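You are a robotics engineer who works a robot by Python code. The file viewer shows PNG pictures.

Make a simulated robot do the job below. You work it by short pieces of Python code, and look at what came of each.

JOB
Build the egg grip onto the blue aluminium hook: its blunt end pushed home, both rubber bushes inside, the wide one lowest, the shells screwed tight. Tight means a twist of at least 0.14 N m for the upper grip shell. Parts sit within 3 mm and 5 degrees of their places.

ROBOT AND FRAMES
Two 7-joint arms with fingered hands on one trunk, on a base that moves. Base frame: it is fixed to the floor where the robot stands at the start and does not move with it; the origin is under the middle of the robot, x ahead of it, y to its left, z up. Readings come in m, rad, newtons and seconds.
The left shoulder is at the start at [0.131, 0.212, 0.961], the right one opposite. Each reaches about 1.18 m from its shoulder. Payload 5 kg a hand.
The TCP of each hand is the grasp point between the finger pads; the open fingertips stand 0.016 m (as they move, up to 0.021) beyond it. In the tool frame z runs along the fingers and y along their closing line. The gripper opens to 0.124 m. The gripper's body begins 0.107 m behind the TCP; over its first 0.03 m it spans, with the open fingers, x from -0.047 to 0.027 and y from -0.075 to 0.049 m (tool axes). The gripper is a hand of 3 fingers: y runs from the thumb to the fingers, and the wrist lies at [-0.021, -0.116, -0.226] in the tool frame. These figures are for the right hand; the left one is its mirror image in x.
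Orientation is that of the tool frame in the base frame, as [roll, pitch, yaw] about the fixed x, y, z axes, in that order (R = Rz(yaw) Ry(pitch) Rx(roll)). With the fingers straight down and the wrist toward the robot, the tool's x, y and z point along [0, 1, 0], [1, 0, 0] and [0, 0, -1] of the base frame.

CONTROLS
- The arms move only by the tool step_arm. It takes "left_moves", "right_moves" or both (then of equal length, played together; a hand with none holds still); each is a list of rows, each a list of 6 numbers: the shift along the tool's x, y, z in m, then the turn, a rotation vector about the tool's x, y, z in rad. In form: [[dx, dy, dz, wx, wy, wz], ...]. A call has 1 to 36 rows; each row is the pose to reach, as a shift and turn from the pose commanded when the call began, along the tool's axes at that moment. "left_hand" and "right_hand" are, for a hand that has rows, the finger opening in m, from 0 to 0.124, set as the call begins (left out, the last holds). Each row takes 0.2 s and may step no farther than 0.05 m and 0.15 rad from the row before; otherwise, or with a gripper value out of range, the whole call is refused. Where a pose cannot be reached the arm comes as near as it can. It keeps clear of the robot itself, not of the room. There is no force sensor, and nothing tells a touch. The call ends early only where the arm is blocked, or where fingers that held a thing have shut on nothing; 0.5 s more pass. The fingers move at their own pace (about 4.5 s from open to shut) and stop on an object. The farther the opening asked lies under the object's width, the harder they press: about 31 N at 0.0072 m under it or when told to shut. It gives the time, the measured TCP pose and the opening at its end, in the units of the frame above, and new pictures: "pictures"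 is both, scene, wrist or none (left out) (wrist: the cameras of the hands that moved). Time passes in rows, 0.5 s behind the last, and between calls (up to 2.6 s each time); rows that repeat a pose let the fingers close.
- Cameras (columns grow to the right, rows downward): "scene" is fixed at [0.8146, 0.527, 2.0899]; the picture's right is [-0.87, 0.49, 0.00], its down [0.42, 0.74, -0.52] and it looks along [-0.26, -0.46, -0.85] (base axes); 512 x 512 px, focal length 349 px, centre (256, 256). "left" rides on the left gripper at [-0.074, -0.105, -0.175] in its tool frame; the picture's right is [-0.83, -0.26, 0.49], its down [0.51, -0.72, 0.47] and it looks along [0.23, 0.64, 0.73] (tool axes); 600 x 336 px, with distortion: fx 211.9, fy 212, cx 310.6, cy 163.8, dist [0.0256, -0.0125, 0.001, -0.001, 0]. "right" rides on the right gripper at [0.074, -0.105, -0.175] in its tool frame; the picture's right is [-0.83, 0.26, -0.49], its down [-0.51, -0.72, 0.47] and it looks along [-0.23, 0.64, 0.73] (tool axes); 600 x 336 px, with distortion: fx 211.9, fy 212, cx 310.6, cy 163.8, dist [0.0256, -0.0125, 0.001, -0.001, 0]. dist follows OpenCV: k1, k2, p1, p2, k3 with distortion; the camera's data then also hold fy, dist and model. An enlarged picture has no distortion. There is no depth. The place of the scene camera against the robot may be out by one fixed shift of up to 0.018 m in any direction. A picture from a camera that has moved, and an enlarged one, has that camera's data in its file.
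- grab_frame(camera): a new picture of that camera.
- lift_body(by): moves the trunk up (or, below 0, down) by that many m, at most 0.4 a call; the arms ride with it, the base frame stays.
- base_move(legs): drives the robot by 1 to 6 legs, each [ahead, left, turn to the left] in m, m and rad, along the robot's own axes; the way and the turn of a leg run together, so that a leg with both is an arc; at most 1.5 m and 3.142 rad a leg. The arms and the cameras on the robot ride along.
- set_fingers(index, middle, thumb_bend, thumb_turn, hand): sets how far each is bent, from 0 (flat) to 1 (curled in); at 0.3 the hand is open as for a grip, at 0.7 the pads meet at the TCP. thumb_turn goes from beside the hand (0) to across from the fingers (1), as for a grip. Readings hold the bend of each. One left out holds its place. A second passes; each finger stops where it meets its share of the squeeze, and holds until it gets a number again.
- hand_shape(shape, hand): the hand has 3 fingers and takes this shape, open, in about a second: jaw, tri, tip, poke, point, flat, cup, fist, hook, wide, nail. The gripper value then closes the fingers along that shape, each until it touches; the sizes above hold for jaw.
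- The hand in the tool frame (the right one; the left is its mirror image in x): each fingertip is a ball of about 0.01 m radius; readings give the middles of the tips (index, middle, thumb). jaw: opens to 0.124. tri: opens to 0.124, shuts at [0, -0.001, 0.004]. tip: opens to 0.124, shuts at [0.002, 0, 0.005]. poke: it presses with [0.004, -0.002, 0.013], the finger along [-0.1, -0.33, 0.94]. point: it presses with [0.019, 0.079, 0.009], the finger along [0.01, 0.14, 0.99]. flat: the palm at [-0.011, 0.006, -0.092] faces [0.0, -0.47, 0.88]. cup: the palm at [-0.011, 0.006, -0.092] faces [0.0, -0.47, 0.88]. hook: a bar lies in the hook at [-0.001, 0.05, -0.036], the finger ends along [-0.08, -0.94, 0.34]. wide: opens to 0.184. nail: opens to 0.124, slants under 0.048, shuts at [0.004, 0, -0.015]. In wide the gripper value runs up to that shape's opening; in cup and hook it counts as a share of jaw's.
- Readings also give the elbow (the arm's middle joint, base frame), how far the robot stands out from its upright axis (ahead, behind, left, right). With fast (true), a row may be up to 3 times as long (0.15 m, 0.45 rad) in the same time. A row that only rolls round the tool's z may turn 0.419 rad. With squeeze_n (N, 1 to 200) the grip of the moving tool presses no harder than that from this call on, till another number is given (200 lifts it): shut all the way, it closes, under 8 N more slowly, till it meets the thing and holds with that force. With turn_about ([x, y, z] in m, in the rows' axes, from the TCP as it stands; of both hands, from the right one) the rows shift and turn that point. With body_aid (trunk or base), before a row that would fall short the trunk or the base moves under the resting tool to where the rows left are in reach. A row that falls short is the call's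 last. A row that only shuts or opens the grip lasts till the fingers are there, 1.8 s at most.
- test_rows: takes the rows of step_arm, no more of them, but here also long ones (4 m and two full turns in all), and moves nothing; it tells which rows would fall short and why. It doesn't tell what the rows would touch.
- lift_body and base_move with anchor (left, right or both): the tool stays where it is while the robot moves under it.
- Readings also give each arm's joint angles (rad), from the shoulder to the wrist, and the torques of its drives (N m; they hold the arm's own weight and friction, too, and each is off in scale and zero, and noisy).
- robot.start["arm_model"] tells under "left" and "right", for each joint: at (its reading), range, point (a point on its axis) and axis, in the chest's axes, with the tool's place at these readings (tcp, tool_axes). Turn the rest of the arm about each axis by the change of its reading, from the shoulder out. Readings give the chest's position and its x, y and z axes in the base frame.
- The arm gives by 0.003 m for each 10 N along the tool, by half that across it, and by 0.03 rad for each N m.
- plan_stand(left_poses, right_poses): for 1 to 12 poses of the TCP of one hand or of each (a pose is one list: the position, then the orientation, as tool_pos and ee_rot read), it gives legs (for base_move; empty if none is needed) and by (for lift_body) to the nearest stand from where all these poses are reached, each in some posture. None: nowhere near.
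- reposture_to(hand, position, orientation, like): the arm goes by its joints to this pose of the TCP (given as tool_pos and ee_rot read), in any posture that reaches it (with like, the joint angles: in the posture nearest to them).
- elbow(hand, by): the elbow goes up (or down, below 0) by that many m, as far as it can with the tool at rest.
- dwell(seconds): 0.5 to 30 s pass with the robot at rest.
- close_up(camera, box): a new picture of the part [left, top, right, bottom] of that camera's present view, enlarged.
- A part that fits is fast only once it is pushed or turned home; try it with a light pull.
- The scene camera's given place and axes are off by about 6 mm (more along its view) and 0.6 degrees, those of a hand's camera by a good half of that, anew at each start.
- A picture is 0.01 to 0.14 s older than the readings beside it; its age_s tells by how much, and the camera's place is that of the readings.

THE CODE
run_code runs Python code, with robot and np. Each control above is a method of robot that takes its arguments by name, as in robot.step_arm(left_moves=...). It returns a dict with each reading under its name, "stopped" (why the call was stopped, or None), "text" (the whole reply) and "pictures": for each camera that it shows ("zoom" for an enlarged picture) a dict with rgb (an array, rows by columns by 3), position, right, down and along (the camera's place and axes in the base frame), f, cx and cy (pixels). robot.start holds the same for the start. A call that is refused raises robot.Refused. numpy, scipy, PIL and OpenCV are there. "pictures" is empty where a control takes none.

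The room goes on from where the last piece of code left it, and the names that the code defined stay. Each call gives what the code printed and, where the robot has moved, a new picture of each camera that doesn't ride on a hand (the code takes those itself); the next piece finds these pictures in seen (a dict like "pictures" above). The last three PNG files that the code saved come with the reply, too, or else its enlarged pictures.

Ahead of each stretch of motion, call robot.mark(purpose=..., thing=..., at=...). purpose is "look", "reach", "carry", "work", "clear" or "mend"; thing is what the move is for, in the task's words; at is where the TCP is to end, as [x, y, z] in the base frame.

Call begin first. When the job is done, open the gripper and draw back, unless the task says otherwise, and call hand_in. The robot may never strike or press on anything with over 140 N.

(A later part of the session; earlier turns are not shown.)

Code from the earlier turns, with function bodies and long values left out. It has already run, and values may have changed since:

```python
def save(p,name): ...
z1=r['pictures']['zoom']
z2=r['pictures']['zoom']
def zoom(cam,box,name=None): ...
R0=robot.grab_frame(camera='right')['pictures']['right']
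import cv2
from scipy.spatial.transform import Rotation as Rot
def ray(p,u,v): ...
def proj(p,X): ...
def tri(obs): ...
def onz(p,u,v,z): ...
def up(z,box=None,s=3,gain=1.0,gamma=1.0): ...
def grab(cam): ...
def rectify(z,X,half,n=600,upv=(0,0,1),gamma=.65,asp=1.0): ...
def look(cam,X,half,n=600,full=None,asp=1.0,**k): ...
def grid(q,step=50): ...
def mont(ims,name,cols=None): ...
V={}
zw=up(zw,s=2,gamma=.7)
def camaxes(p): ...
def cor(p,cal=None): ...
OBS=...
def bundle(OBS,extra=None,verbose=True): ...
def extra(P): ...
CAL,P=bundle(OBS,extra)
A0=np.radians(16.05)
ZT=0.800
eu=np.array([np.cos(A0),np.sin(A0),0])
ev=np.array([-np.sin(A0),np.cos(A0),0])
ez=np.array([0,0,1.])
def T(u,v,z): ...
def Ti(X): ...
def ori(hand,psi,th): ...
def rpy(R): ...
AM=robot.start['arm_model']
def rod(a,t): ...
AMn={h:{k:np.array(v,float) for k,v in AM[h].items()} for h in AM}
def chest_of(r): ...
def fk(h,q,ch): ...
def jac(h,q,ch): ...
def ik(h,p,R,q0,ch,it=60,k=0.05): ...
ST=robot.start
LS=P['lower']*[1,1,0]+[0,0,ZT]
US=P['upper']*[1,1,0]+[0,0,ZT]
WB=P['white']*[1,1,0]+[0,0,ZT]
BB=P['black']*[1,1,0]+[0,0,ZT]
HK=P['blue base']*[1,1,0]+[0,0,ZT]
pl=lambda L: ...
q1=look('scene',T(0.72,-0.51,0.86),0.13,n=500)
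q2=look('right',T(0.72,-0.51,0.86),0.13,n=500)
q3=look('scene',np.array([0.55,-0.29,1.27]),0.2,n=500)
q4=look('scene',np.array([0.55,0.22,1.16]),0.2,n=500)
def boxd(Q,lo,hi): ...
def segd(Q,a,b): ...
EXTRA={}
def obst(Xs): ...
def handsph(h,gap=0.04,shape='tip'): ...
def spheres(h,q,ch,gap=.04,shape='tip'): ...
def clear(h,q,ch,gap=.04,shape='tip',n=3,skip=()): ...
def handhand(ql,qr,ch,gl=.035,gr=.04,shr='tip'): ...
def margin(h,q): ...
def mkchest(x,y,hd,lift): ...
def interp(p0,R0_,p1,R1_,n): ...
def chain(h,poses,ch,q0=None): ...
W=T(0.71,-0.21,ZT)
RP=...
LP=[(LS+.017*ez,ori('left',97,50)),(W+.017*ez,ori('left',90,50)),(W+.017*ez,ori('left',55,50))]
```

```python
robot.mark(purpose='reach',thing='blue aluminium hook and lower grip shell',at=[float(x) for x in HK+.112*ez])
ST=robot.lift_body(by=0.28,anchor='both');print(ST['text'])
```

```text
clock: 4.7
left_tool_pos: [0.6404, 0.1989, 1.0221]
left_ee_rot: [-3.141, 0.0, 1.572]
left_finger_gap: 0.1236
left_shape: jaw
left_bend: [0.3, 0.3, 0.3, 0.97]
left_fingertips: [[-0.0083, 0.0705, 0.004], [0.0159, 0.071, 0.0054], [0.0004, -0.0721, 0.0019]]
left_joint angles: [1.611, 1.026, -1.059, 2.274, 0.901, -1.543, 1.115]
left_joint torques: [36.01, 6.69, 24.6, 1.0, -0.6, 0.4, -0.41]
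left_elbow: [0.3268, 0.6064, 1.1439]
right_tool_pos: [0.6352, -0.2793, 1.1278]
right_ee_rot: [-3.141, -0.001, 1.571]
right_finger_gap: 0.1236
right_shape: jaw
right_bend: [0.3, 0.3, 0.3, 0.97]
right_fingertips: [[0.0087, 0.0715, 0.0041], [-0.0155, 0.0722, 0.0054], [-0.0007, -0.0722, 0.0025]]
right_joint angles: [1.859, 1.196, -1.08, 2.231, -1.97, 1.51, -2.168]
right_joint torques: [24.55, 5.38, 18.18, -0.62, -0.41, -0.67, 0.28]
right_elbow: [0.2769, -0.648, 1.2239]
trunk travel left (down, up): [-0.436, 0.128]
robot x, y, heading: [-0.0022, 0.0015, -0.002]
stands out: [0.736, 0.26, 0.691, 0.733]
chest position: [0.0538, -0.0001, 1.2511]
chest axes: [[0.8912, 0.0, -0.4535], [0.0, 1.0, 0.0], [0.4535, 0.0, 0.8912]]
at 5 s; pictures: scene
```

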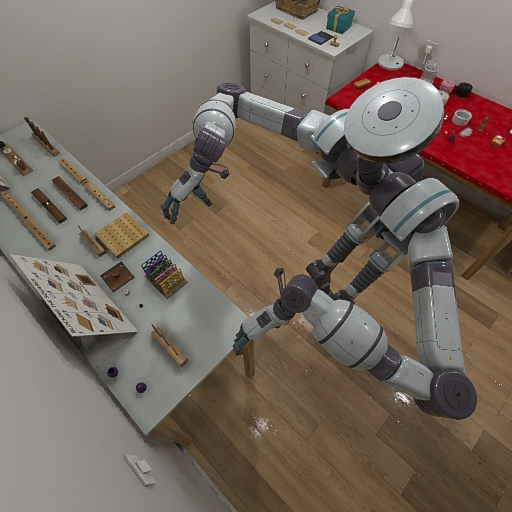

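```python
def mkchest2(x,y,hd):
    R=Rot.from_euler('ZY',[hd,np.arcsin(.4535)]).as_matrix();return np.array([x+.056*np.cos(hd),y+.056*np.sin(hd),1.251]),R
ch=mkchest2(0.148,-0.04,0.0);ok=True
for h,PP in(('right',RP),('left',LP)):
    for q,e in chain(h,PP,ch,q0=[.6,.6,-1,1.9,.4,-.7,1.3]):
        print(' ',h,np.round(q,2),round(e,4),margin(h,q),clear(h,q,ch,skip=('table',),n=2)); ok&=e<0.002
if ok:
    ST=robot.base_move(legs=[[0.15,-0.04,0.0]]);print(ST['text'])
    La=grab('left');Ra=grab('right');La['cam']='left';Ra['cam']='right';save(La,'a.png');save(Ra,'b.png')
```

```text
right [ 0.56 -0.17 -0.53  1.84 -1.17 -0.98  2.39] 0.0 (0.23, 1) [(0.004, 'red', 'index'), (0.007, 'yel', 'thumb')]
  right [ 0.65  0.73 -0.7   2.16  0.53 -0.32  1.61] 0.0 (0.36, 3) [(0.045, 'squares', 'palm'), (0.125, 'yel', 'index')]
  right [ 1.41  0.9  -1.12  1.43  1.64 -0.74  0.15] 0.0 (1.08, 3) [(0.019, 'knob', 'mid'), (0.019, 'lid', 'mid')]
  right [ 1.42  0.79 -1.08  2.26  0.89 -1.12  1.24] 0.0 (0.26, 3) [(0.123, 'yel', 'index'), (0.127, 'red', 'mid')]
  right [ 1.5   0.21 -1.06  1.03  1.24 -0.86  0.27] 0.0 (0.61, 1) [(0.029, 'easel', 'fore0.00'), (0.032, 'squares', 'fore0.16')]
  right [ 1.42  0.48 -1.11  1.57  1.78 -1.47 -0.58] 0.0 (0.54, 5) [(0.038, 'squares', 'fore0.16'), (0.046, 'red', 'palm')]
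  right [ 0.86  0.45 -0.88  2.27  0.02 -1.6   1.59] 0.0 (0.25, 3) [(0.107, 'squares', 'palm'), (0.11, 'rack', 'index')]
  left [ 1.17  0.35 -0.66  1.3   0.52 -0.69  1.26] 0.0 (0.75, 1) [(0.01, 'wall', 'index'), (0.018, 'yel', 'fore0.00')]
  left [ 0.47  0.58 -0.48  2.25  0.28 -0.9   1.39] 0.0 (0.27, 3) [(0.095, 'rack', 'index'), (0.107, 'yel', 'index')]
  left [ 0.87  0.86 -0.8   2.01  1.29 -0.65  0.61] 0.0 (0.51, 3) [(0.057, 'rack', 'palm'), (0.072, 'yel', 'palm')]
clock: 6.8
left_tool_pos: [0.7906, 0.1616, 1.0232]
left_ee_rot: [3.141, 0.0, 1.572]
left_finger_gap: 0.1236
left_shape: jaw
left_bend: [0.3, 0.3, 0.3, 0.97]
left_fingertips: [[-0.0083, 0.0705, 0.004], [0.0159, 0.071, 0.0054], [0.0004, -0.0721, 0.0019]]
left_joint angles: [1.611, 1.028, -1.059, 2.274, 0.901, -1.543, 1.115]
left_joint torques: [34.85, 6.77, 24.84, 2.3, -0.65, 0.58, -0.33]
left_elbow: [0.4781, 0.5666, 1.1449]
right_tool_pos: [0.784, -0.3177, 1.1294]
right_ee_rot: [-3.141, -0.001, 1.571]
right_finger_gap: 0.1237
right_shape: jaw
right_bend: [0.3, 0.3, 0.3, 0.97]
right_fingertips: [[0.0087, 0.0715, 0.0041], [-0.0155, 0.0722, 0.0054], [-0.0007, -0.0722, 0.0025]]
right_joint angles: [1.859, 1.196, -1.079, 2.231, -1.97, 1.511, -2.168]
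right_joint torques: [24.7, 4.98, 18.85, -0.73, -0.63, -0.82, 0.48]
right_elbow: [0.4246, -0.6872, 1.2186]
trunk travel left (down, up): [-0.436, 0.127]
robot x, y, heading: [0.1476, -0.041, -0.003]
stands out: [0.735, 0.26, 0.691, 0.733]
chest position: [0.2031, -0.0399, 1.2507]
chest axes: [[0.8916, -0.0001, -0.4529], [0.0, 1.0, -0.0002], [0.4529, 0.0001, 0.8916]]
at 7 s; pictures: scene, a.png, b.png
```

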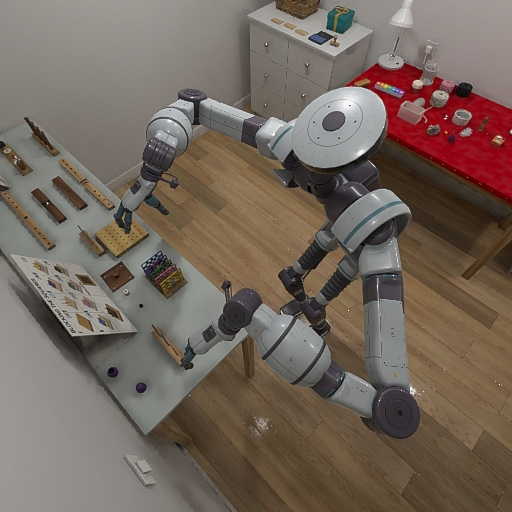

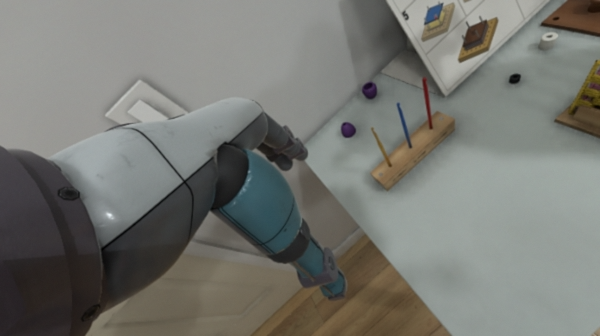

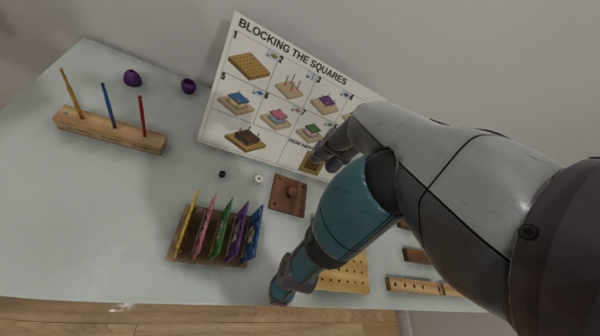

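```python
def grab(cam):
    p=robot.grab_frame(camera=cam)['pictures'][cam];p['cam']=cam;return p
def lookc(cam,X,half,full=None,**k):
    "view centred on X according to the corrected camera; returns uncorrected camera data"
    p=full if full is not None else grab(cam)
    c=CAL[cam];M=camaxes(p);dR=Rot.from_rotvec(M@c[3:]).as_matrix()
    Xr=p['position']+dR.T@(X-p['position']-M@c[:3])
    return look(cam,Xr,half,full=p,**k)
def cross(q,step=50):
    im=grid(q,step);H,W_=im.shape[:2];cx,cy=W_//2,H//2
    for a,b in[((cx-12,cy),(cx-4,cy)),((cx+4,cy),(cx+12,cy)),((cx,cy-12),(cx,cy-4)),((cx,cy+4),(cx,cy+12))]: cv2.line(im,a,b,(0,255,0),1)
    return im
def survey(cam,names,fn,half=0.015,n=300,cols=4):
    p=grab(cam);out={}
    for k in names:
        uv=proj(cor(p),P[k]);H,W_=p['rgb'].shape[:2]
        if 0<uv[0]<W_ and 0<uv[1]<H and (P[k]-p['position'])@p['along']>0: out[k]=lookc(cam,P[k],half,full=p,n=n)
    ims=[]
    for k,q in out.items():
        im=cross(q);cv2.putText(im,k,(10,n-8),0,.5,(255,255,0),1);ims.append(im)
    mont(ims,fn,cols);return out
FE=['blue top','blue base','white','black','lower','upper','easel','screw1','screw2','rk2','rk4','tab BL']
sa=survey('left',FE,'a.png');sb=survey('right',FE,'b.png')
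```

```text
at 7 s; pictures: a.png, b.png
```

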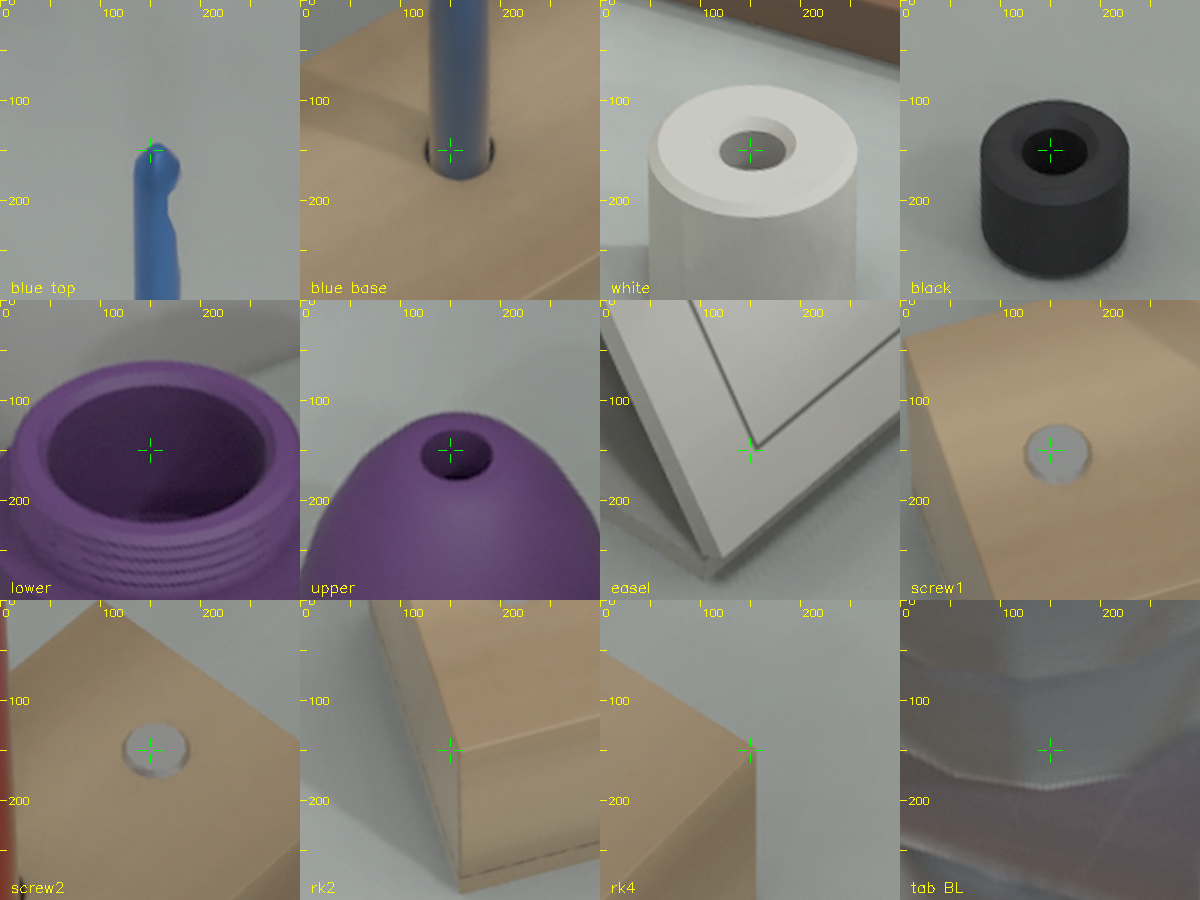

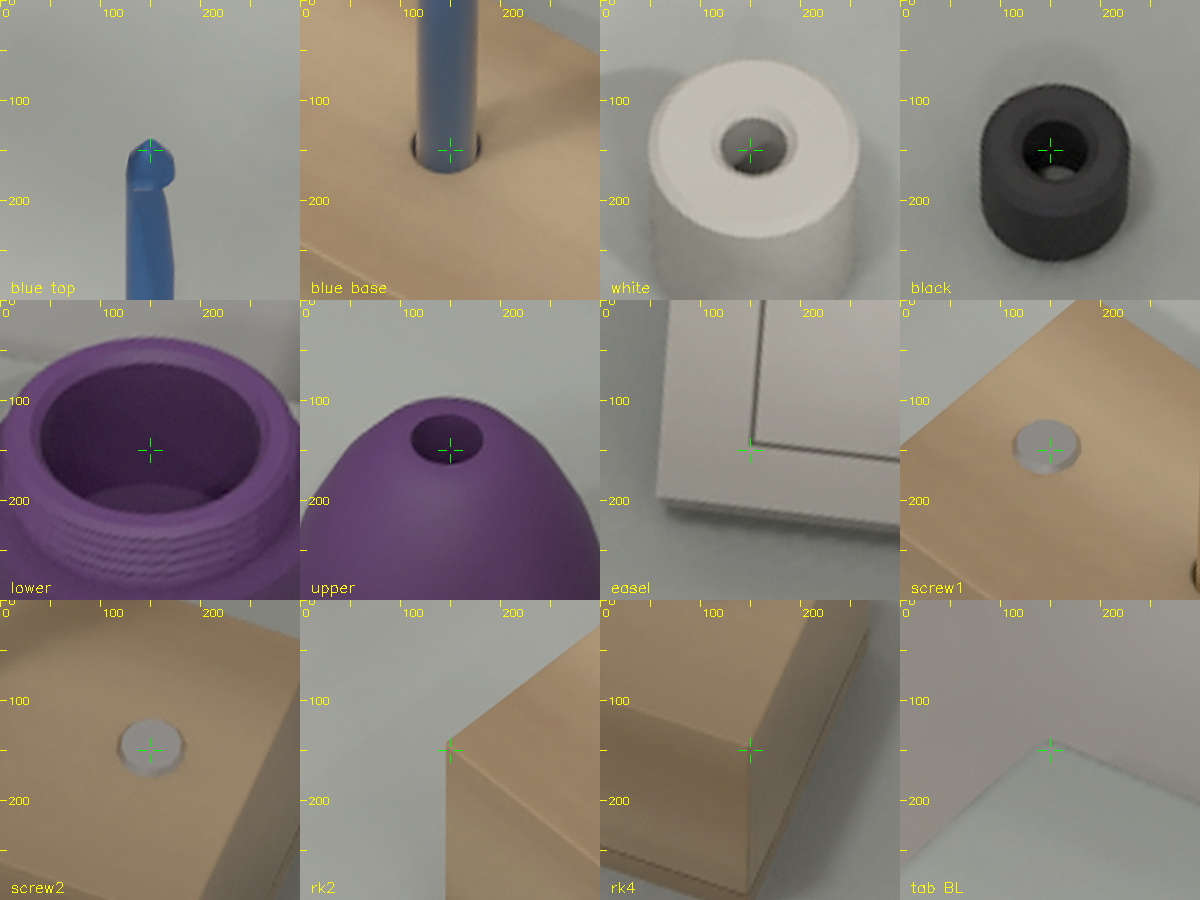

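```python
def addobs(s,d,sig=0.0005):
    for k,uv in d.items(): OBS.setdefault(k,[]).append((s[k],uv[0],uv[1],sig))
addobs(sa,{'blue top':(158,146),'blue base':(160,152),'white':(153,144),'black':(155,146),'lower':(157,148),'upper':(157,154),'easel':(157,147),'screw1':(157,151),'screw2':(156,147),'rk2':(161,153),'rk4':(156,148)})
addobs(sb,{'blue top':(150,141),'blue base':(147,146),'white':(154,142),'black':(155,146),'lower':(151,132),'upper':(147,139),'easel':(153,142),'screw1':(146,143),'screw2':(151,144),'rk2':(146,143),'rk4':(149,146)})
CAL,P=bundle(OBS,extra,verbose=False);print(CAL);
def upd():
    global LS,US,WB,BB,HK
    f=lambda k:P[k]*[1,1,0]+[0,0,ZT]
    LS,US,WB,BB,HK=f('lower'),f('upper'),f('white'),f('black'),f('blue base')
    for k in('blue top','blue base','white','black','lower','upper','rk4b'):print(k,P[k],Ti(P[k]))
upd()
from scipy.interpolate import PchipInterpolator
def meas(h,r=None):
    r=r or ST;return np.array(r[h+'_tool_pos'],float),Rot.from_euler('xyz',r[h+'_ee_rot']).as_matrix()
CMD={h:meas(h) for h in('left','right')}
def traj(h,wps,v=0.18,w=0.62,n=None,start=None,ramp=0.6):
    p0,R0_=start or CMD[h];Ps=[p0]+[a for a,b in wps];Rs=[R0_]+[b for a,b in wps]
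    Qs=Rot.from_matrix(np.array(Rs)).as_quat()
    for i in range(1,len(Qs)):
        if Qs[i]@Qs[i-1]<0:Qs[i]*=-1
    s=np.r_[0,np.cumsum([max(np.linalg.norm(Ps[i+1]-Ps[i])/v,Rot.from_matrix(Rs[i+1]@Rs[i].T).magnitude()/w,1e-4) for i in range(len(Ps)-1)])]
    f=PchipInterpolator(s,np.hstack([np.array([Ti(p) for p in Ps]),Qs]))
    ss=np.linspace(0,s[-1],400);Y=f(ss);RR=Rot.from_quat(Y[:,3:])
    c=np.r_[0,np.cumsum(np.maximum(np.linalg.norm(np.diff(Y[:,:3],axis=0),axis=1)/v,(RR[1:]*RR[:-1].inv()).magnitude()/w)+1e-9)]
    n=n or max(2,int(np.ceil((c[-1]+min(ramp,c[-1]))/0.2)))
    t=np.linspace(0,1,1001);a=min(.5,ramp/(n*.2));vel=np.clip(np.minimum(t,1-t)/a,0,1);pos=np.cumsum(vel);pos/=pos[-1]
    Y=f(np.interp(np.interp(np.arange(1,n+1)/n,t,pos)*c[-1],c,ss))
    return [(T(*y[:3]),Rot.from_quat(y[3:]).as_matrix()) for y in Y]
def rows(h,poses):
    p0,R0_=CMD[h];return [[float(x) for x in np.r_[R0_.T@(p-p0),Rot.from_matrix(R0_.T@R).as_rotvec()]] for p,R in poses]
def check(left=None,right=None,gl=.04,gr=.04,shr='tip',every=2,skip=()):
    ch=chest_of(ST);q={h:np.array(ST[h+'_joint angles']) for h in CMD};tr={'left':left,'right':right};n=len(left or right)
    for i in range(n):
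        s=''
        for h in tr:
            if tr[h]:
                q[h],e=ik(h,*tr[h][i],q[h],ch,it=12,k=.02);s+=' %s %s e%.3f m%s %s'%(h[0],np.round(Ti(tr[h][i][0]),3),e,margin(h,q[h]),clear(h,q[h],ch,gl if h=='left' else gr,'tip' if h=='left' else shr,n=2,skip=skip))
        if i%every==0 or i==n-1:print(i,s,handhand(q['left'],q['right'],ch,gl,gr,shr))
    print({h:np.round(q[h],2) for h in q})
    print(robot.test_rows(**{h+'_moves':rows(h,tr[h][:36]) for h in tr if tr[h]})['text'])
LOG=[]
def report(hs=('left','right')):
    print('t',ST['clock'],'stopped',ST['stopped'],'chest',ST['chest position'])
    for h in hs:
        p,R=meas(h);print(h,'T',Ti(p),'err mm',np.round(Ti(p-CMD[h][0])*1000,1),'rot',np.round(Ti(Rot.from_matrix(R@CMD[h][1].T).as_rotvec()),4),'gap',ST[h+'_finger_gap'],'bend',ST[h+'_bend'])
        print('   tips',ST[h+'_fingertips'],'\n   q',ST[h+'_joint angles'],'tau',ST[h+'_joint torques'])
def run(left=None,right=None,lg=None,rg=None,quiet=False,**kw):
    global ST
    a={};tr={'left':left,'right':right}
    n=max(len(left or []),len(right or []))
    for h in tr:
        if tr[h]: tr[h]=list(tr[h])+[tr[h][-1]]*(n-len(tr[h]));a[h+'_moves']=rows(h,tr[h])
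    if lg is not None:a['left_hand']=float(lg)
    if rg is not None:a['right_hand']=float(rg)
    ST=robot.step_arm(**a,**kw)
    for h in tr:
        if tr[h]:CMD[h]=tr[h][-1]
    LOG.append((dict(CMD),ST))
    if ST['stopped']: print('STOPPED',ST['text'])
    if not quiet:report()
    return ST
def mark(purpose,thing,at): robot.mark(purpose=purpose,thing=thing,at=[float(x) for x in at])
RL=ori('left',99,50)
hov=LS+T(-.015,.035,.085)
tl=traj('left',[(hov,RL)],v=.14)
check(left=tl,gl=.06)
```

```text
{'left': array([-0.0002, -0.    ,  0.0003, -0.0014, -0.0014,  0.0041]), 'right': array([-0.0002,  0.0001, -0.0005,  0.0031,  0.01  , -0.003 ]), 'scene': array([-0.0104, -0.0079,  0.0052, -0.0013, -0.0021,  0.0104])}
blue top [0.9068 0.0132 0.9561] [ 0.8751 -0.238   0.9561]
blue base [0.9079 0.013  0.8355] [ 0.8762 -0.2385  0.8355]
white [ 0.9733 -0.2839  0.8232] [ 0.8568 -0.5419  0.8232]
black [ 0.9428 -0.2017  0.8137] [ 0.8503 -0.4545  0.8137]
lower [ 1.1182 -0.0024  0.8356] [ 1.0739 -0.3114  0.8356]
upper [1.052  0.093  0.8349] [ 1.0368 -0.2015  0.8349]
rk4b [ 0.915  -0.0737  0.8013] [ 0.8589 -0.3238  0.8013]
0  l [ 0.808 -0.066  1.021] e0.000 m(0.25, 3) [(0.113, 'yel', 'index'), (0.187, 'rack', 'index')] (0.305, 'cam', 'cam')
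2  l [ 0.834 -0.088  1.007] e0.000 m(0.32, 3) [(0.085, 'yel', 'index'), (0.167, 'rack', 'index')] (0.308, 'cam', 'cam')
4  l [ 0.873 -0.121  0.986] e0.000 m(0.42, 3) [(0.059, 'yel', 'index'), (0.143, 'rack', 'index')] (0.32, 'cam', 'cam')
6  l [ 0.912 -0.154  0.965] e0.000 m(0.52, 3) [(0.023, 'yel', 'thumb'), (0.116, 'rack', 'thumb')] (0.338, 'cam', 'cam')
8  l [ 0.951 -0.186  0.943] e0.000 m(0.64, 3) [(0.021, 'yel', 'thumb'), (0.093, 'red', 'thumb')] (0.351, 'cam', 'index')
10  l [ 0.991 -0.219  0.922] e0.000 m(0.77, 3) [(0.049, 'yel', 'thumb'), (0.083, 'wall', 'index')] (0.356, 'cam', 'index')
12  l [ 1.03  -0.252  0.901] e0.000 m(0.91, 3) [(0.045, 'wall', 'index'), (0.063, 'yel', 'cuff')] (0.366, 'cam', 'index')
14  l [ 1.056 -0.274  0.887] e0.000 m(0.96, 1) [(0.021, 'wall', 'index'), (0.049, 'yel', 'fore0.00')] (0.375, 'cam', 'index')
15  l [ 1.059 -0.276  0.885] e0.000 m(0.94, 1) [(0.018, 'wall', 'index'), (0.046, 'yel', 'fore0.00')] (0.376, 'cam', 'index')
{'left': array([ 1.29,  0.54, -0.87,  1.49,  0.53, -0.75,  1.56]), 'right': array([ 1.86,  1.2 , -1.08,  2.23, -1.97,  1.51, -2.17])}
every row is in reach
left fingertips at the last pose, as now bent (base frame): [[1.161, 0.048, 0.888], [1.155, 0.062, 0.868], [1.029, -0.006, 0.882]]
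at 7 s; pictures: scene
```

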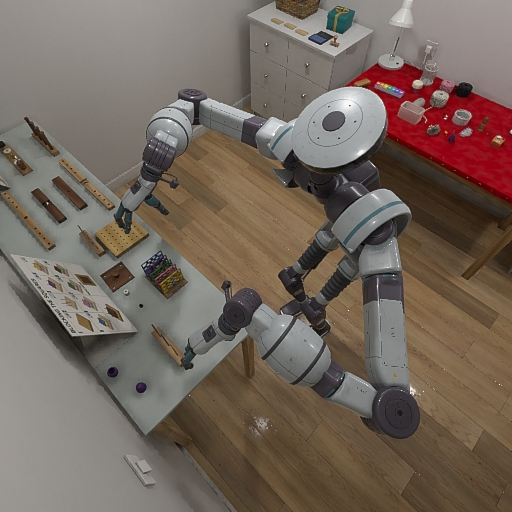

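```python
ZT=0.802;upd()
mark('reach','lower grip shell',LS+.018*ez)
ST=robot.hand_shape(shape='tip',hand='left');report(['left'])
hov=LS+T(-.025,.04,.085)
tl=traj('left',[(T(.945,-.165,.995),ori('left',90,32)),(hov,RL)],v=.13)
check(left=tl,gl=.09)
run(left=tl,lg=0.052)
Lb=grab('left');save(up(Lb,s=1.5),'a.png')
sa=survey('left',['lower','upper','easel','black','white','blue top','screw2','blue base'],'b.png')
qs=lookc('scene',meas('left')[0]+T(0,.05,.02),0.14,n=600);qr=lookc('right',meas('left')[0]+T(0,.05,.02),0.14,n=600)
mont([qs,qr],'c.png')
```

```text
blue top [0.9068 0.0132 0.9561] [ 0.8751 -0.238   0.9561]
blue base [0.9079 0.013  0.8355] [ 0.8762 -0.2385  0.8355]
white [ 0.9733 -0.2839  0.8232] [ 0.8568 -0.5419  0.8232]
black [ 0.9428 -0.2017  0.8137] [ 0.8503 -0.4545  0.8137]
lower [ 1.1182 -0.0024  0.8356] [ 1.0739 -0.3114  0.8356]
upper [1.052  0.093  0.8349] [ 1.0368 -0.2015  0.8349]
rk4b [ 0.915  -0.0737  0.8013] [ 0.8589 -0.3238  0.8013]
t 7.7 stopped None chest [0.204, -0.0403, 1.2518]
left T [ 0.8037 -0.0641  1.0222] err mm [-0.8 -0.8 -1. ] rot [0. 0. 0.] gap 0.1159 bend [0.31, 0.92, 0.3, 0.97]
   tips [[-0.0009, 0.0718, 0.0037], [0.0125, -0.0041, -0.0554], [0.0004, -0.0721, 0.0019]] 
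   q [1.611, 1.028, -1.059, 2.274, 0.901, -1.543, 1.115] tau [33.99, 6.89, 24.85, 1.89, -0.53, 0.39, -0.38]
0  l [ 0.808 -0.066  1.023] e0.000 m(0.25, 3) [(0.109, 'yel', 'index'), (0.187, 'rack', 'index')] (0.306, 'cam', 'cam')
2  l [ 0.837 -0.085  1.022] e0.000 m(0.32, 3) [(0.095, 'yel', 'index'), (0.181, 'rack', 'index')] (0.313, 'cam', 'cam')
4  l [ 0.88  -0.114  1.015] e0.000 m(0.43, 3) [(0.09, 'yel', 'index'), (0.167, 'red', 'index')] (0.33, 'cam', 'cam')
6  l [ 0.92  -0.144  1.004] e0.000 m(0.53, 3) [(0.052, 'yel', 'thumb'), (0.138, 'red', 'thumb')] (0.35, 'cam', 'cam')
8  l [ 0.958 -0.176  0.989] e0.000 m(0.63, 3) [(0.031, 'yel', 'thumb'), (0.101, 'wall', 'index')] (0.368, 'cam', 'cam')
10  l [ 0.991 -0.207  0.965] e0.000 m(0.73, 3) [(0.053, 'yel', 'thumb'), (0.069, 'wall', 'index')] (0.372, 'cam', 'index')
12  l [ 1.02  -0.237  0.933] e0.000 m(0.84, 3) [(0.042, 'wall', 'index'), (0.072, 'yel', 'thumb')] (0.372, 'cam', 'index')
14  l [ 1.042 -0.262  0.9  ] e0.000 m(0.95, 3) [(0.022, 'wall', 'index'), (0.063, 'yel', 'fore0.00')] (0.374, 'cam', 'index')
16  l [ 1.049 -0.271  0.887] e0.000 m(0.96, 1) [(0.015, 'wall', 'index'), (0.048, 'yel', 'fore0.00')] (0.374, 'cam', 'index')
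{'left': array([ 1.27,  0.56, -0.87,  1.53,  0.52, -0.76,  1.58]), 'right': array([ 1.86,  1.2 , -1.08,  2.23, -1.97,  1.51, -2.17])}
every row is in reach
left fingertips at the last pose, as now bent (base frame): [[1.148, 0.056, 0.884], [1.057, 0.073, 0.912], [1.018, -0.004, 0.884]]
t 11.7 stopped None chest [0.2037, -0.0401, 1.2522]
left T [ 1.0492 -0.2721  0.8859] err mm [ 0.2 -0.7 -1.1] rot [-0.0033 -0.0008 -0.0027] gap 0.0518 bend [0.53, 0.93, 0.54, 1.0]
   tips [[-0.0011, 0.036, 0.0053], [0.0133, -0.0061, -0.0566], [0.0004, -0.0373, 0.0022]] 
   q [1.299, 0.578, -0.913, 1.522, 0.522, -0.74, 1.609] tau [46.4, 5.33, 24.02, 10.73, -0.35, 1.27, -0.34]
right T [ 0.6664 -0.5229  1.1285] err mm [ 0.8 -0.9 -0.9] rot [-0.0006 -0.0021 -0.    ] gap 0.1237 bend [0.3, 0.3, 0.3, 0.97]
   tips [[0.0087, 0.0715, 0.0041], [-0.0155, 0.0722, 0.0054], [-0.0007, -0.0722, 0.0025]] 
   q [1.859, 1.196, -1.08, 2.232, -1.97, 1.51, -2.168] tau [23.56, 5.41, 18.24, -1.17, -0.53, -0.94, 0.24]
at 12 s; pictures: scene, a.png, b.png, c.png
```

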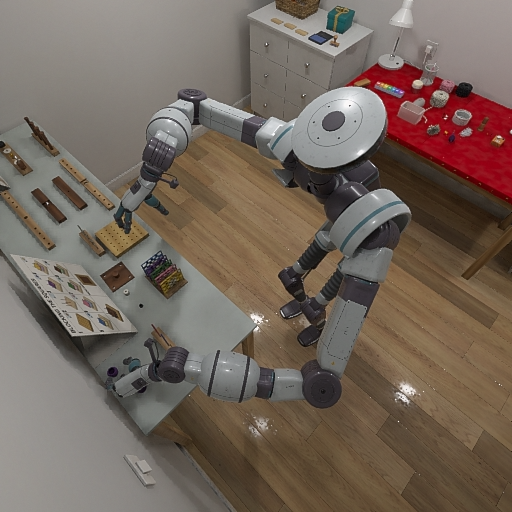

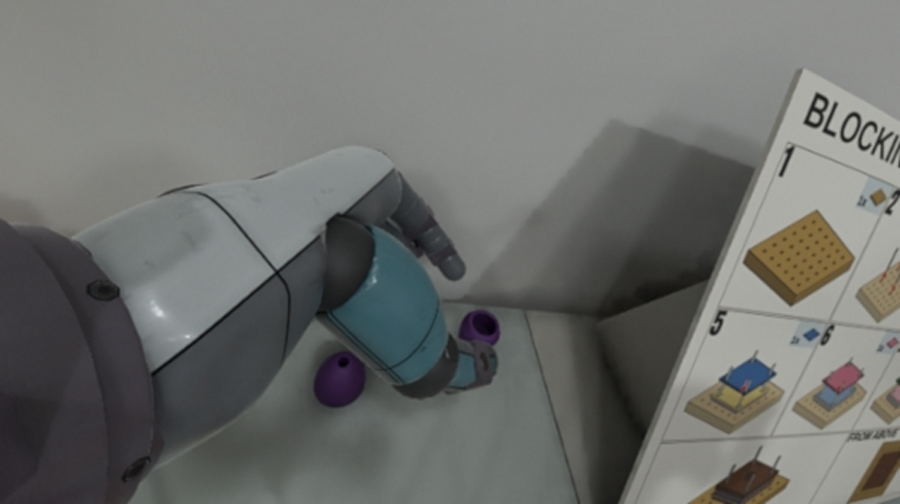

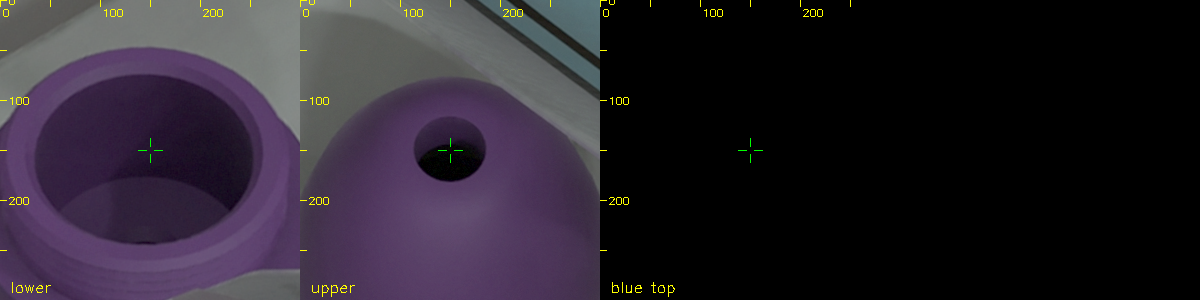

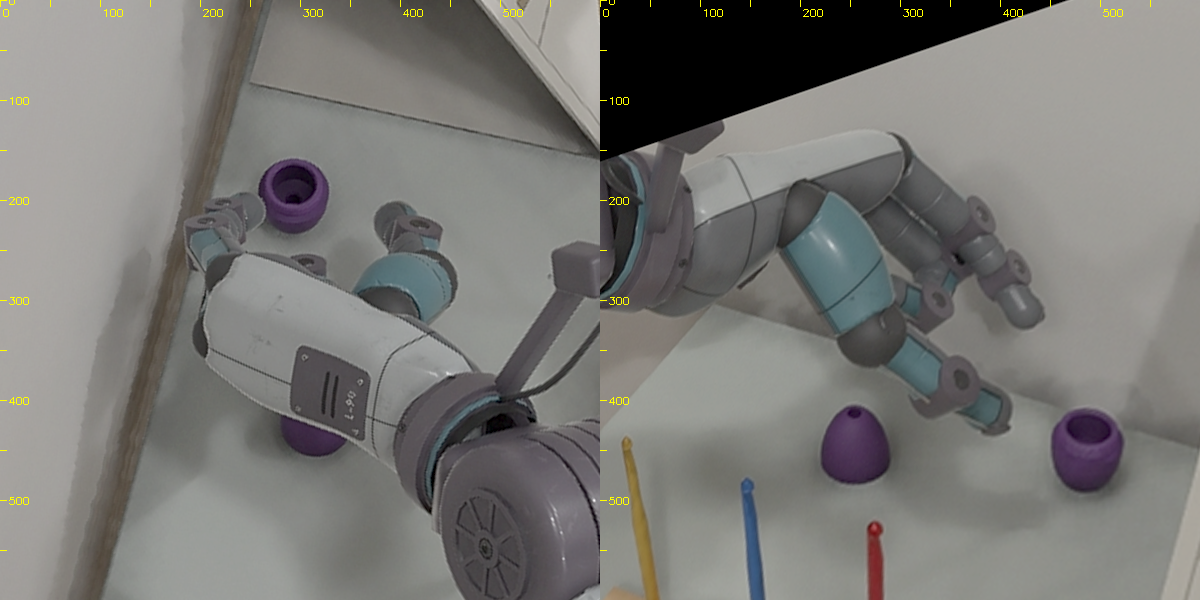

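```python
print('bulge',Ti(onz(cor(qs),184,222,.915)),Ti(onz(cor(qs),187,258,.915)),'tips',Ti(onz(cor(qs),246,212,.883)),Ti(onz(cor(qs),394,222,.884)))
p,R=meas('left');print([Ti(p+R@np.array(t)) for t in ST['left_fingertips']])
addobs(sa,{'lower':(144.5,152),'upper':(150,149)})
CAL,P=bundle(OBS,extra,verbose=False);print(CAL);upd()
ch=chest_of(ST);q0=np.array(ST['right_joint angles']);ql=np.array(ST['left_joint angles'])
pg=HK+.11*ez;Rg=ori('right',182,80)
for pt,Rt in[(T(.76,-.29,1.02),ori('right',215,65)),(T(.78,-.27,1.0),ori('right',195,75))]:
    qt,e=ik('right',pt,Rt,[.9,.4,-.7,2.1,-.5,-.9,2.],ch,it=100);print(qt,e)
    for t in np.linspace(0,1,11):
        q=q0+(qt-q0)*t;pp,RR,ps,ax=fk('right',q,ch);print(round(t,1),Ti(pp),Ti(ps[5]),round(segd(pp[None],meas('right')[0],pt)[0],3),clear('right',q,ch,.124,'jaw',n=2),handhand(ql,q,ch,.05,.124,'jaw'))
qg,e=ik('right',pg,Rg,qt,ch,it=100);print('grasp',qg,e,handhand(ql,qg,ch,.05,.02,'jaw'),clear('right',qg,ch,.02,'jaw'))
qg2,e=ik('right',pg+.045*ez,Rg,qg,ch,it=100);print('lifted',qg2,e,handhand(ql,qg2,ch,.05,.02,'jaw'))
```

```text
bulge [ 1.1103 -0.2448  0.915 ] [ 1.1044 -0.2272  0.915 ] tips [ 1.0874 -0.2706  0.883 ] [ 1.0166 -0.281   0.884 ]
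[array([ 1.0855, -0.2713,  0.8834]), array([ 1.0351, -0.2216,  0.9119]), array([ 1.0125, -0.2792,  0.8842])]
{'left': array([-0.0002,  0.0001,  0.0003, -0.0019, -0.0014,  0.0043]), 'right': array([-0.0002,  0.0002, -0.0003,  0.0029,  0.0096, -0.0031]), 'scene': array([-0.0106, -0.008 ,  0.0047, -0.0014, -0.0018,  0.0101])}
blue top [0.9067 0.0134 0.9558] [ 0.8751 -0.2379  0.9558]
blue base [0.9079 0.0132 0.8351] [ 0.8761 -0.2383  0.8351]
white [ 0.9732 -0.2838  0.8227] [ 0.8568 -0.5419  0.8227]
black [ 0.9427 -0.2017  0.8132] [ 0.8502 -0.4545  0.8132]
lower [ 1.1182 -0.0021  0.8351] [ 1.0741 -0.3112  0.8351]
upper [1.0521 0.0932 0.8344] [ 1.0368 -0.2013  0.8344]
rk4b [ 0.9149 -0.0736  0.8009] [ 0.8589 -0.3237  0.8009]
[ 0.654   0.2788 -0.4116  2.3957 -0.0515 -1.2711  1.6799] 5.655112304942311e-15
0.0 [ 0.6664 -0.5229  1.1304] [ 0.549  -0.5115  1.3558] 0.002 [(0.211, 'squares', 'mid'), (0.304, 'knob', 'mid')] (0.364, 'cam', 'index')
0.1 [ 0.6866 -0.3715  1.1289] [ 0.5645 -0.478   1.3251] 0.07 [(0.191, 'squares', 'mid'), (0.213, 'red', 'index')] (0.229, 'cam', 'index')
0.2 [ 0.6815 -0.2503  1.1733] [ 0.574  -0.4464  1.2946] 0.168 [(0.21, 'red', 'mid'), (0.222, 'yel', 'mid')] (0.176, 'cam', 'index')
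0.3 [ 0.675  -0.1832  1.244 ] [ 0.5782 -0.4176  1.2653] 0.261 [(0.252, 'yel', 'mid'), (0.257, 'red', 'mid')] (0.194, 'cam', 'index')
0.4 [ 0.6843 -0.1722  1.3093] [ 0.578  -0.392   1.2376] 0.319 [(0.227, 'squares', 'fore0.16'), (0.294, 'yel', 'index')] (0.218, 'fore0.00', 'index')
0.5 [ 0.7119 -0.2     1.3413] [ 0.5741 -0.37    1.2117] 0.33 [(0.195, 'squares', 'fore0.16'), (0.255, 'table', 'fore0.32')] (0.249, 'fore0.12', 'index')
0.6 [ 0.7478 -0.2415  1.3285] [ 0.5673 -0.352   1.1873] 0.301 [(0.169, 'squares', 'fore0.16'), (0.221, 'table', 'fore0.32')] (0.266, 'cam', 'cam')
0.7 [ 0.7781 -0.2769  1.2764] [ 0.5581 -0.338   1.1641] 0.243 [(0.15, 'squares', 'fore0.16'), (0.199, 'table', 'fore0.32')] (0.213, 'cam', 'thumb')
0.8 [ 0.7928 -0.2966  1.1993] [ 0.547  -0.3278  1.1415] 0.17 [(0.141, 'squares', 'fore0.16'), (0.188, 'red', 'thumb')] (0.16, 'cam', 'thumb')
0.9 [ 0.7874 -0.3002  1.1109] [ 0.534  -0.3212  1.119 ] 0.089 [(0.142, 'squares', 'fore0.12'), (0.155, 'red', 'thumb')] (0.155, 'cam', 'thumb')
1.0 [ 0.76 -0.29  1.02] [ 0.5188 -0.3176  1.096 ] 0.0 [(0.098, 'red', 'mid'), (0.107, 'squares', 'mid')] (0.157, 'fore0.00', 'thumb')
[ 0.5076  0.004  -0.5115  2.2813 -0.6894 -1.1216  1.9307] 1.2837166156109466e-15
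0.0 [ 0.6664 -0.5229  1.1304] [ 0.549  -0.5115  1.3558] 0.002 [(0.211, 'squares', 'mid'), (0.304, 'knob', 'mid')] (0.364, 'cam', 'index')
0.1 [ 0.7001 -0.3719  1.1165] [ 0.5743 -0.4707  1.3143] 0.061 [(0.179, 'squares', 'mid'), (0.199, 'red', 'index')] (0.22, 'cam', 'index')
0.2 [ 0.7056 -0.2438  1.1434] [ 0.5906 -0.4303  1.2728] 0.15 [(0.173, 'red', 'mid'), (0.186, 'yel', 'mid')] (0.144, 'cam', 'index')
0.3 [ 0.7036 -0.1622  1.1969] [ 0.5987 -0.3912  1.233 ] 0.236 [(0.199, 'yel', 'mid'), (0.212, 'red', 'mid')] (0.14, 'fore0.00', 'index')
0.4 [ 0.7108 -0.1321  1.2513] [ 0.6    -0.3545  1.1962] 0.294 [(0.178, 'squares', 'fore0.16'), (0.236, 'yel', 'index')] (0.148, 'fore0.12', 'index')
0.5 [ 0.7314 -0.1415  1.2821] [ 0.5959 -0.321   1.163 ] 0.312 [(0.14, 'squares', 'fore0.16'), (0.199, 'table', 'fore0.32')] (0.17, 'fore0.12', 'index')
0.6 [ 0.7592 -0.1709  1.2778] [ 0.5879 -0.2914  1.1334] 0.293 [(0.114, 'squares', 'fore0.16'), (0.168, 'table', 'fore0.32')] (0.207, 'fore0.00', 'cam')
0.7 [ 0.7846 -0.204   1.2403] [ 0.577 -0.266  1.107] 0.245 [(0.11, 'squares', 'fore0.16'), (0.157, 'table', 'fore0.16')] (0.154, 'cam', 'thumb')
0.8 [ 0.7999 -0.2331  1.178 ] [ 0.5642 -0.2452  1.0829] 0.179 [(0.128, 'squares', 'fore0.16'), (0.141, 'table', 'fore0.16')] (0.111, 'cam', 'thumb')
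0.9 [ 0.8002 -0.2561  1.0968] [ 0.55   -0.2286  1.0602] 0.097 [(0.122, 'yel', 'thumb'), (0.137, 'table', 'fore0.16')] (0.097, 'fore0.00', 'thumb')
1.0 [ 0.78 -0.27  1.  ] [ 0.5343 -0.216   1.0378] 0.0 [(0.084, 'red', 'mid'), (0.091, 'squares', 'mid')] (0.105, 'fore0.00', 'thumb')
grasp [ 0.6067 -0.1004 -0.6009  1.8341 -1.1442 -1.0826  2.4487] 2.176431217754699e-14 (0.08, 'cuff', 'thumb') [(0.011, 'red', 'index'), (0.017, 'yel', 'thumb'), (0.023, 'table', 'fore0.12')]
lifted [ 0.6463 -0.1084 -0.6094  1.8962 -1.0922 -1.1409  2.3575] 1.196470133631652e-14 (0.063, 'fore0.00', 'thumb')
at 12 s; pictures: none, as the robot has not moved
```

```python
mark('reach','blue aluminium hook',pg)
pt,Rt=T(.77,-.28,1.01),ori('right',200,72)
qt,e=ik('right',pt,Rt,[.9,.4,-.7,2.1,-.5,-.9,2.],ch,it=100);print(qt)
try:
    ST=robot.reposture_to(hand='right',position=[float(x) for x in pt],orientation=[float(x) for x in rpy(Rt)],like=[float(x) for x in qt])
    CMD['right']=(pt,Rt);print(ST['text']);report()
except robot.Refused as ex: print('refused',ex)
```

```text
[ 0.5351  0.06   -0.471   2.3428 -0.5084 -1.1781  1.8138]
clock: 19.1
left_tool_pos: [1.0835, 0.0284, 0.8855]
left_ee_rot: [-3.141, 0.875, 2.003]
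left_finger_gap: 0.0518
left_shape: tip
left_bend: [0.53, 0.93, 0.54, 1.0]
left_fingertips: [[-0.0011, 0.036, 0.0053], [0.0133, -0.0061, -0.0566], [0.0004, -0.0373, 0.0022]]
left_joint angles: [1.3, 0.578, -0.913, 1.524, 0.522, -0.742, 1.609]
left_joint torques: [47.09, 6.45, 24.27, 10.85, -0.07, 1.24, -0.44]
left_elbow: [0.5433, 0.4062, 0.9752]
right_tool_pos: [0.819, -0.0554, 1.0101]
right_ee_rot: [3.14, -1.26, 0.633]
right_finger_gap: 0.1237
right_shape: jaw
right_bend: [0.3, 0.3, 0.3, 0.97]
right_fingertips: [[0.0087, 0.0715, 0.0041], [-0.0155, 0.0722, 0.0054], [-0.0007, -0.0722, 0.0025]]
right_joint angles: [1.426, 0.703, -1.429, 2.344, -0.279, -1.642, 2.838]
right_joint torques: [27.36, 5.69, 15.74, 6.14, -1.3, 0.27, 0.06]
right_elbow: [0.5416, -0.5353, 1.0203]
trunk travel left (down, up): [-0.436, 0.127]
robot x, y, heading: [0.1477, -0.041, -0.003]
stands out: [0.986, 0.26, 0.546, 0.574]
chest position: [0.204, -0.0403, 1.2513]
chest axes: [[0.891, 0.0, -0.454], [0.0, 1.0, 0.0], [0.454, 0.0, 0.891]]
t 19.1 stopped None chest [0.204, -0.0403, 1.2513]
left T [ 1.0491 -0.2723  0.8855] err mm [ 0.2 -0.9 -1.5] rot [-0.0024  0.     -0.0055] gap 0.0518 bend [0.53, 0.93, 0.54, 1.0]
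   tips [[-0.0011, 0.036, 0.0053], [0.0133, -0.0061, -0.0566], [0.0004, -0.0373, 0.0022]] 
   q [1.3, 0.578, -0.913, 1.524, 0.522, -0.742, 1.609] tau [47.09, 6.45, 24.27, 10.85, -0.07, 1.24, -0.44]
right T [ 0.7718 -0.2797  1.0101] err mm [1.8 0.3 0.1] rot [ 0.0007 -0.0033  0.0023] gap 0.1237 bend [0.3, 0.3, 0.3, 0.97]
   tips [[0.0087, 0.0715, 0.0041], [-0.0155, 0.0722, 0.0054], [-0.0007, -0.0722, 0.0025]] 
   q [1.426, 0.703, -1.429, 2.344, -0.279, -1.642, 2.838] tau [27.36, 5.69, 15.74, 6.14, -1.3, 0.27, 0.06]
at 19 s; pictures: scene
```

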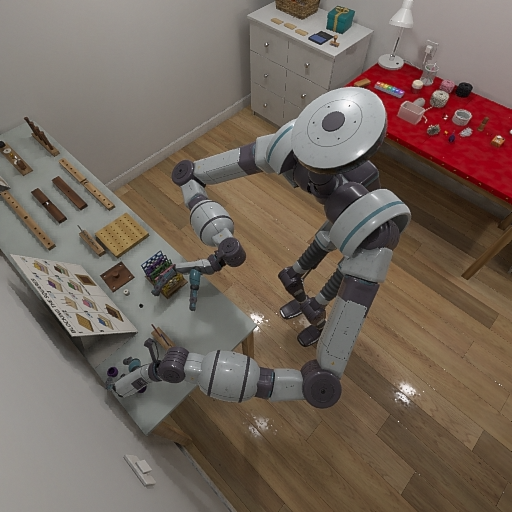

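```python
sb=survey('right',FE[:-1],'a.png')
Rg=ori('right',186,85);pg=HK+.11*ez
pre=pg-Rg[:,2]*0.045
tr_=traj('right',[(pre,Rg)],n=18)
check(right=tr_,gr=.06,shr='jaw',every=3)
check(right=tr_+[(pg,Rg),(pg+.045*ez,Rg)],gr=.02,shr='jaw',every=18)
```

```text
0  r [ 0.771 -0.28   1.009] e0.000 m(0.17, 3) [(0.091, 'red', 'mid'), (0.108, 'squares', 'mid')] (0.133, 'fore0.00', 'thumb')
3  r [ 0.78  -0.274  0.994] e0.000 m(0.22, 3) [(0.077, 'red', 'mid'), (0.099, 'squares', 'mid')] (0.122, 'fore0.00', 'thumb')
6  r [ 0.793 -0.266  0.975] e0.000 m(0.3, 3) [(0.061, 'red', 'mid'), (0.088, 'yel', 'thumb')] (0.11, 'fore0.00', 'thumb')
9  r [ 0.805 -0.259  0.957] e0.000 m(0.34, 6) [(0.046, 'red', 'index'), (0.07, 'yel', 'thumb')] (0.1, 'fore0.00', 'thumb')
12  r [ 0.817 -0.252  0.938] e0.000 m(0.33, 6) [(0.034, 'red', 'index'), (0.053, 'yel', 'thumb')] (0.094, 'fore0.00', 'thumb')
15  r [ 0.829 -0.245  0.92 ] e0.000 m(0.31, 6) [(0.024, 'red', 'index'), (0.038, 'yel', 'thumb')] (0.092, 'fore0.00', 'thumb')
17  r [ 0.832 -0.243  0.916] e0.000 m(0.31, 6) [(0.022, 'red', 'index'), (0.035, 'yel', 'thumb')] (0.092, 'fore0.00', 'thumb')
{'left': array([ 1.3 ,  0.58, -0.91,  1.52,  0.52, -0.74,  1.61]), 'right': array([ 0.73,  0.21, -0.87,  1.95, -1.03, -1.29,  2.69])}
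every row is in reach
right fingertips at the last pose, as now bent (base frame): [[0.897, -0.068, 0.925], [0.897, -0.069, 0.9], [0.841, 0.064, 0.916]]
0  r [ 0.771 -0.28   1.009] e0.000 m(0.17, 3) [(0.093, 'red', 'mid'), (0.113, 'squares', 'palm')] (0.142, 'fore0.00', 'thumb')
18  r [ 0.876 -0.238  0.912] e0.000 m(0.3, 6) [(0.011, 'red', 'index'), (0.012, 'table', 'fore0.12')] (0.08, 'cuff', 'thumb')
19  r [ 0.876 -0.238  0.957] e0.000 m(0.41, 6) [(0.011, 'red', 'mid'), (0.019, 'yel', 'thumb')] (0.064, 'fore0.00', 'thumb')
{'left': array([ 1.3 ,  0.58, -0.91,  1.52,  0.52, -0.74,  1.61]), 'right': array([ 0.79,  0.13, -0.81,  1.9 , -0.98, -1.26,  2.59])}
every row is in reach
right fingertips at the last pose, as now bent (base frame): [[0.939, -0.051, 0.966], [0.938, -0.052, 0.941], [0.883, 0.081, 0.957]]
at 19 s; pictures: scene, a.png
```

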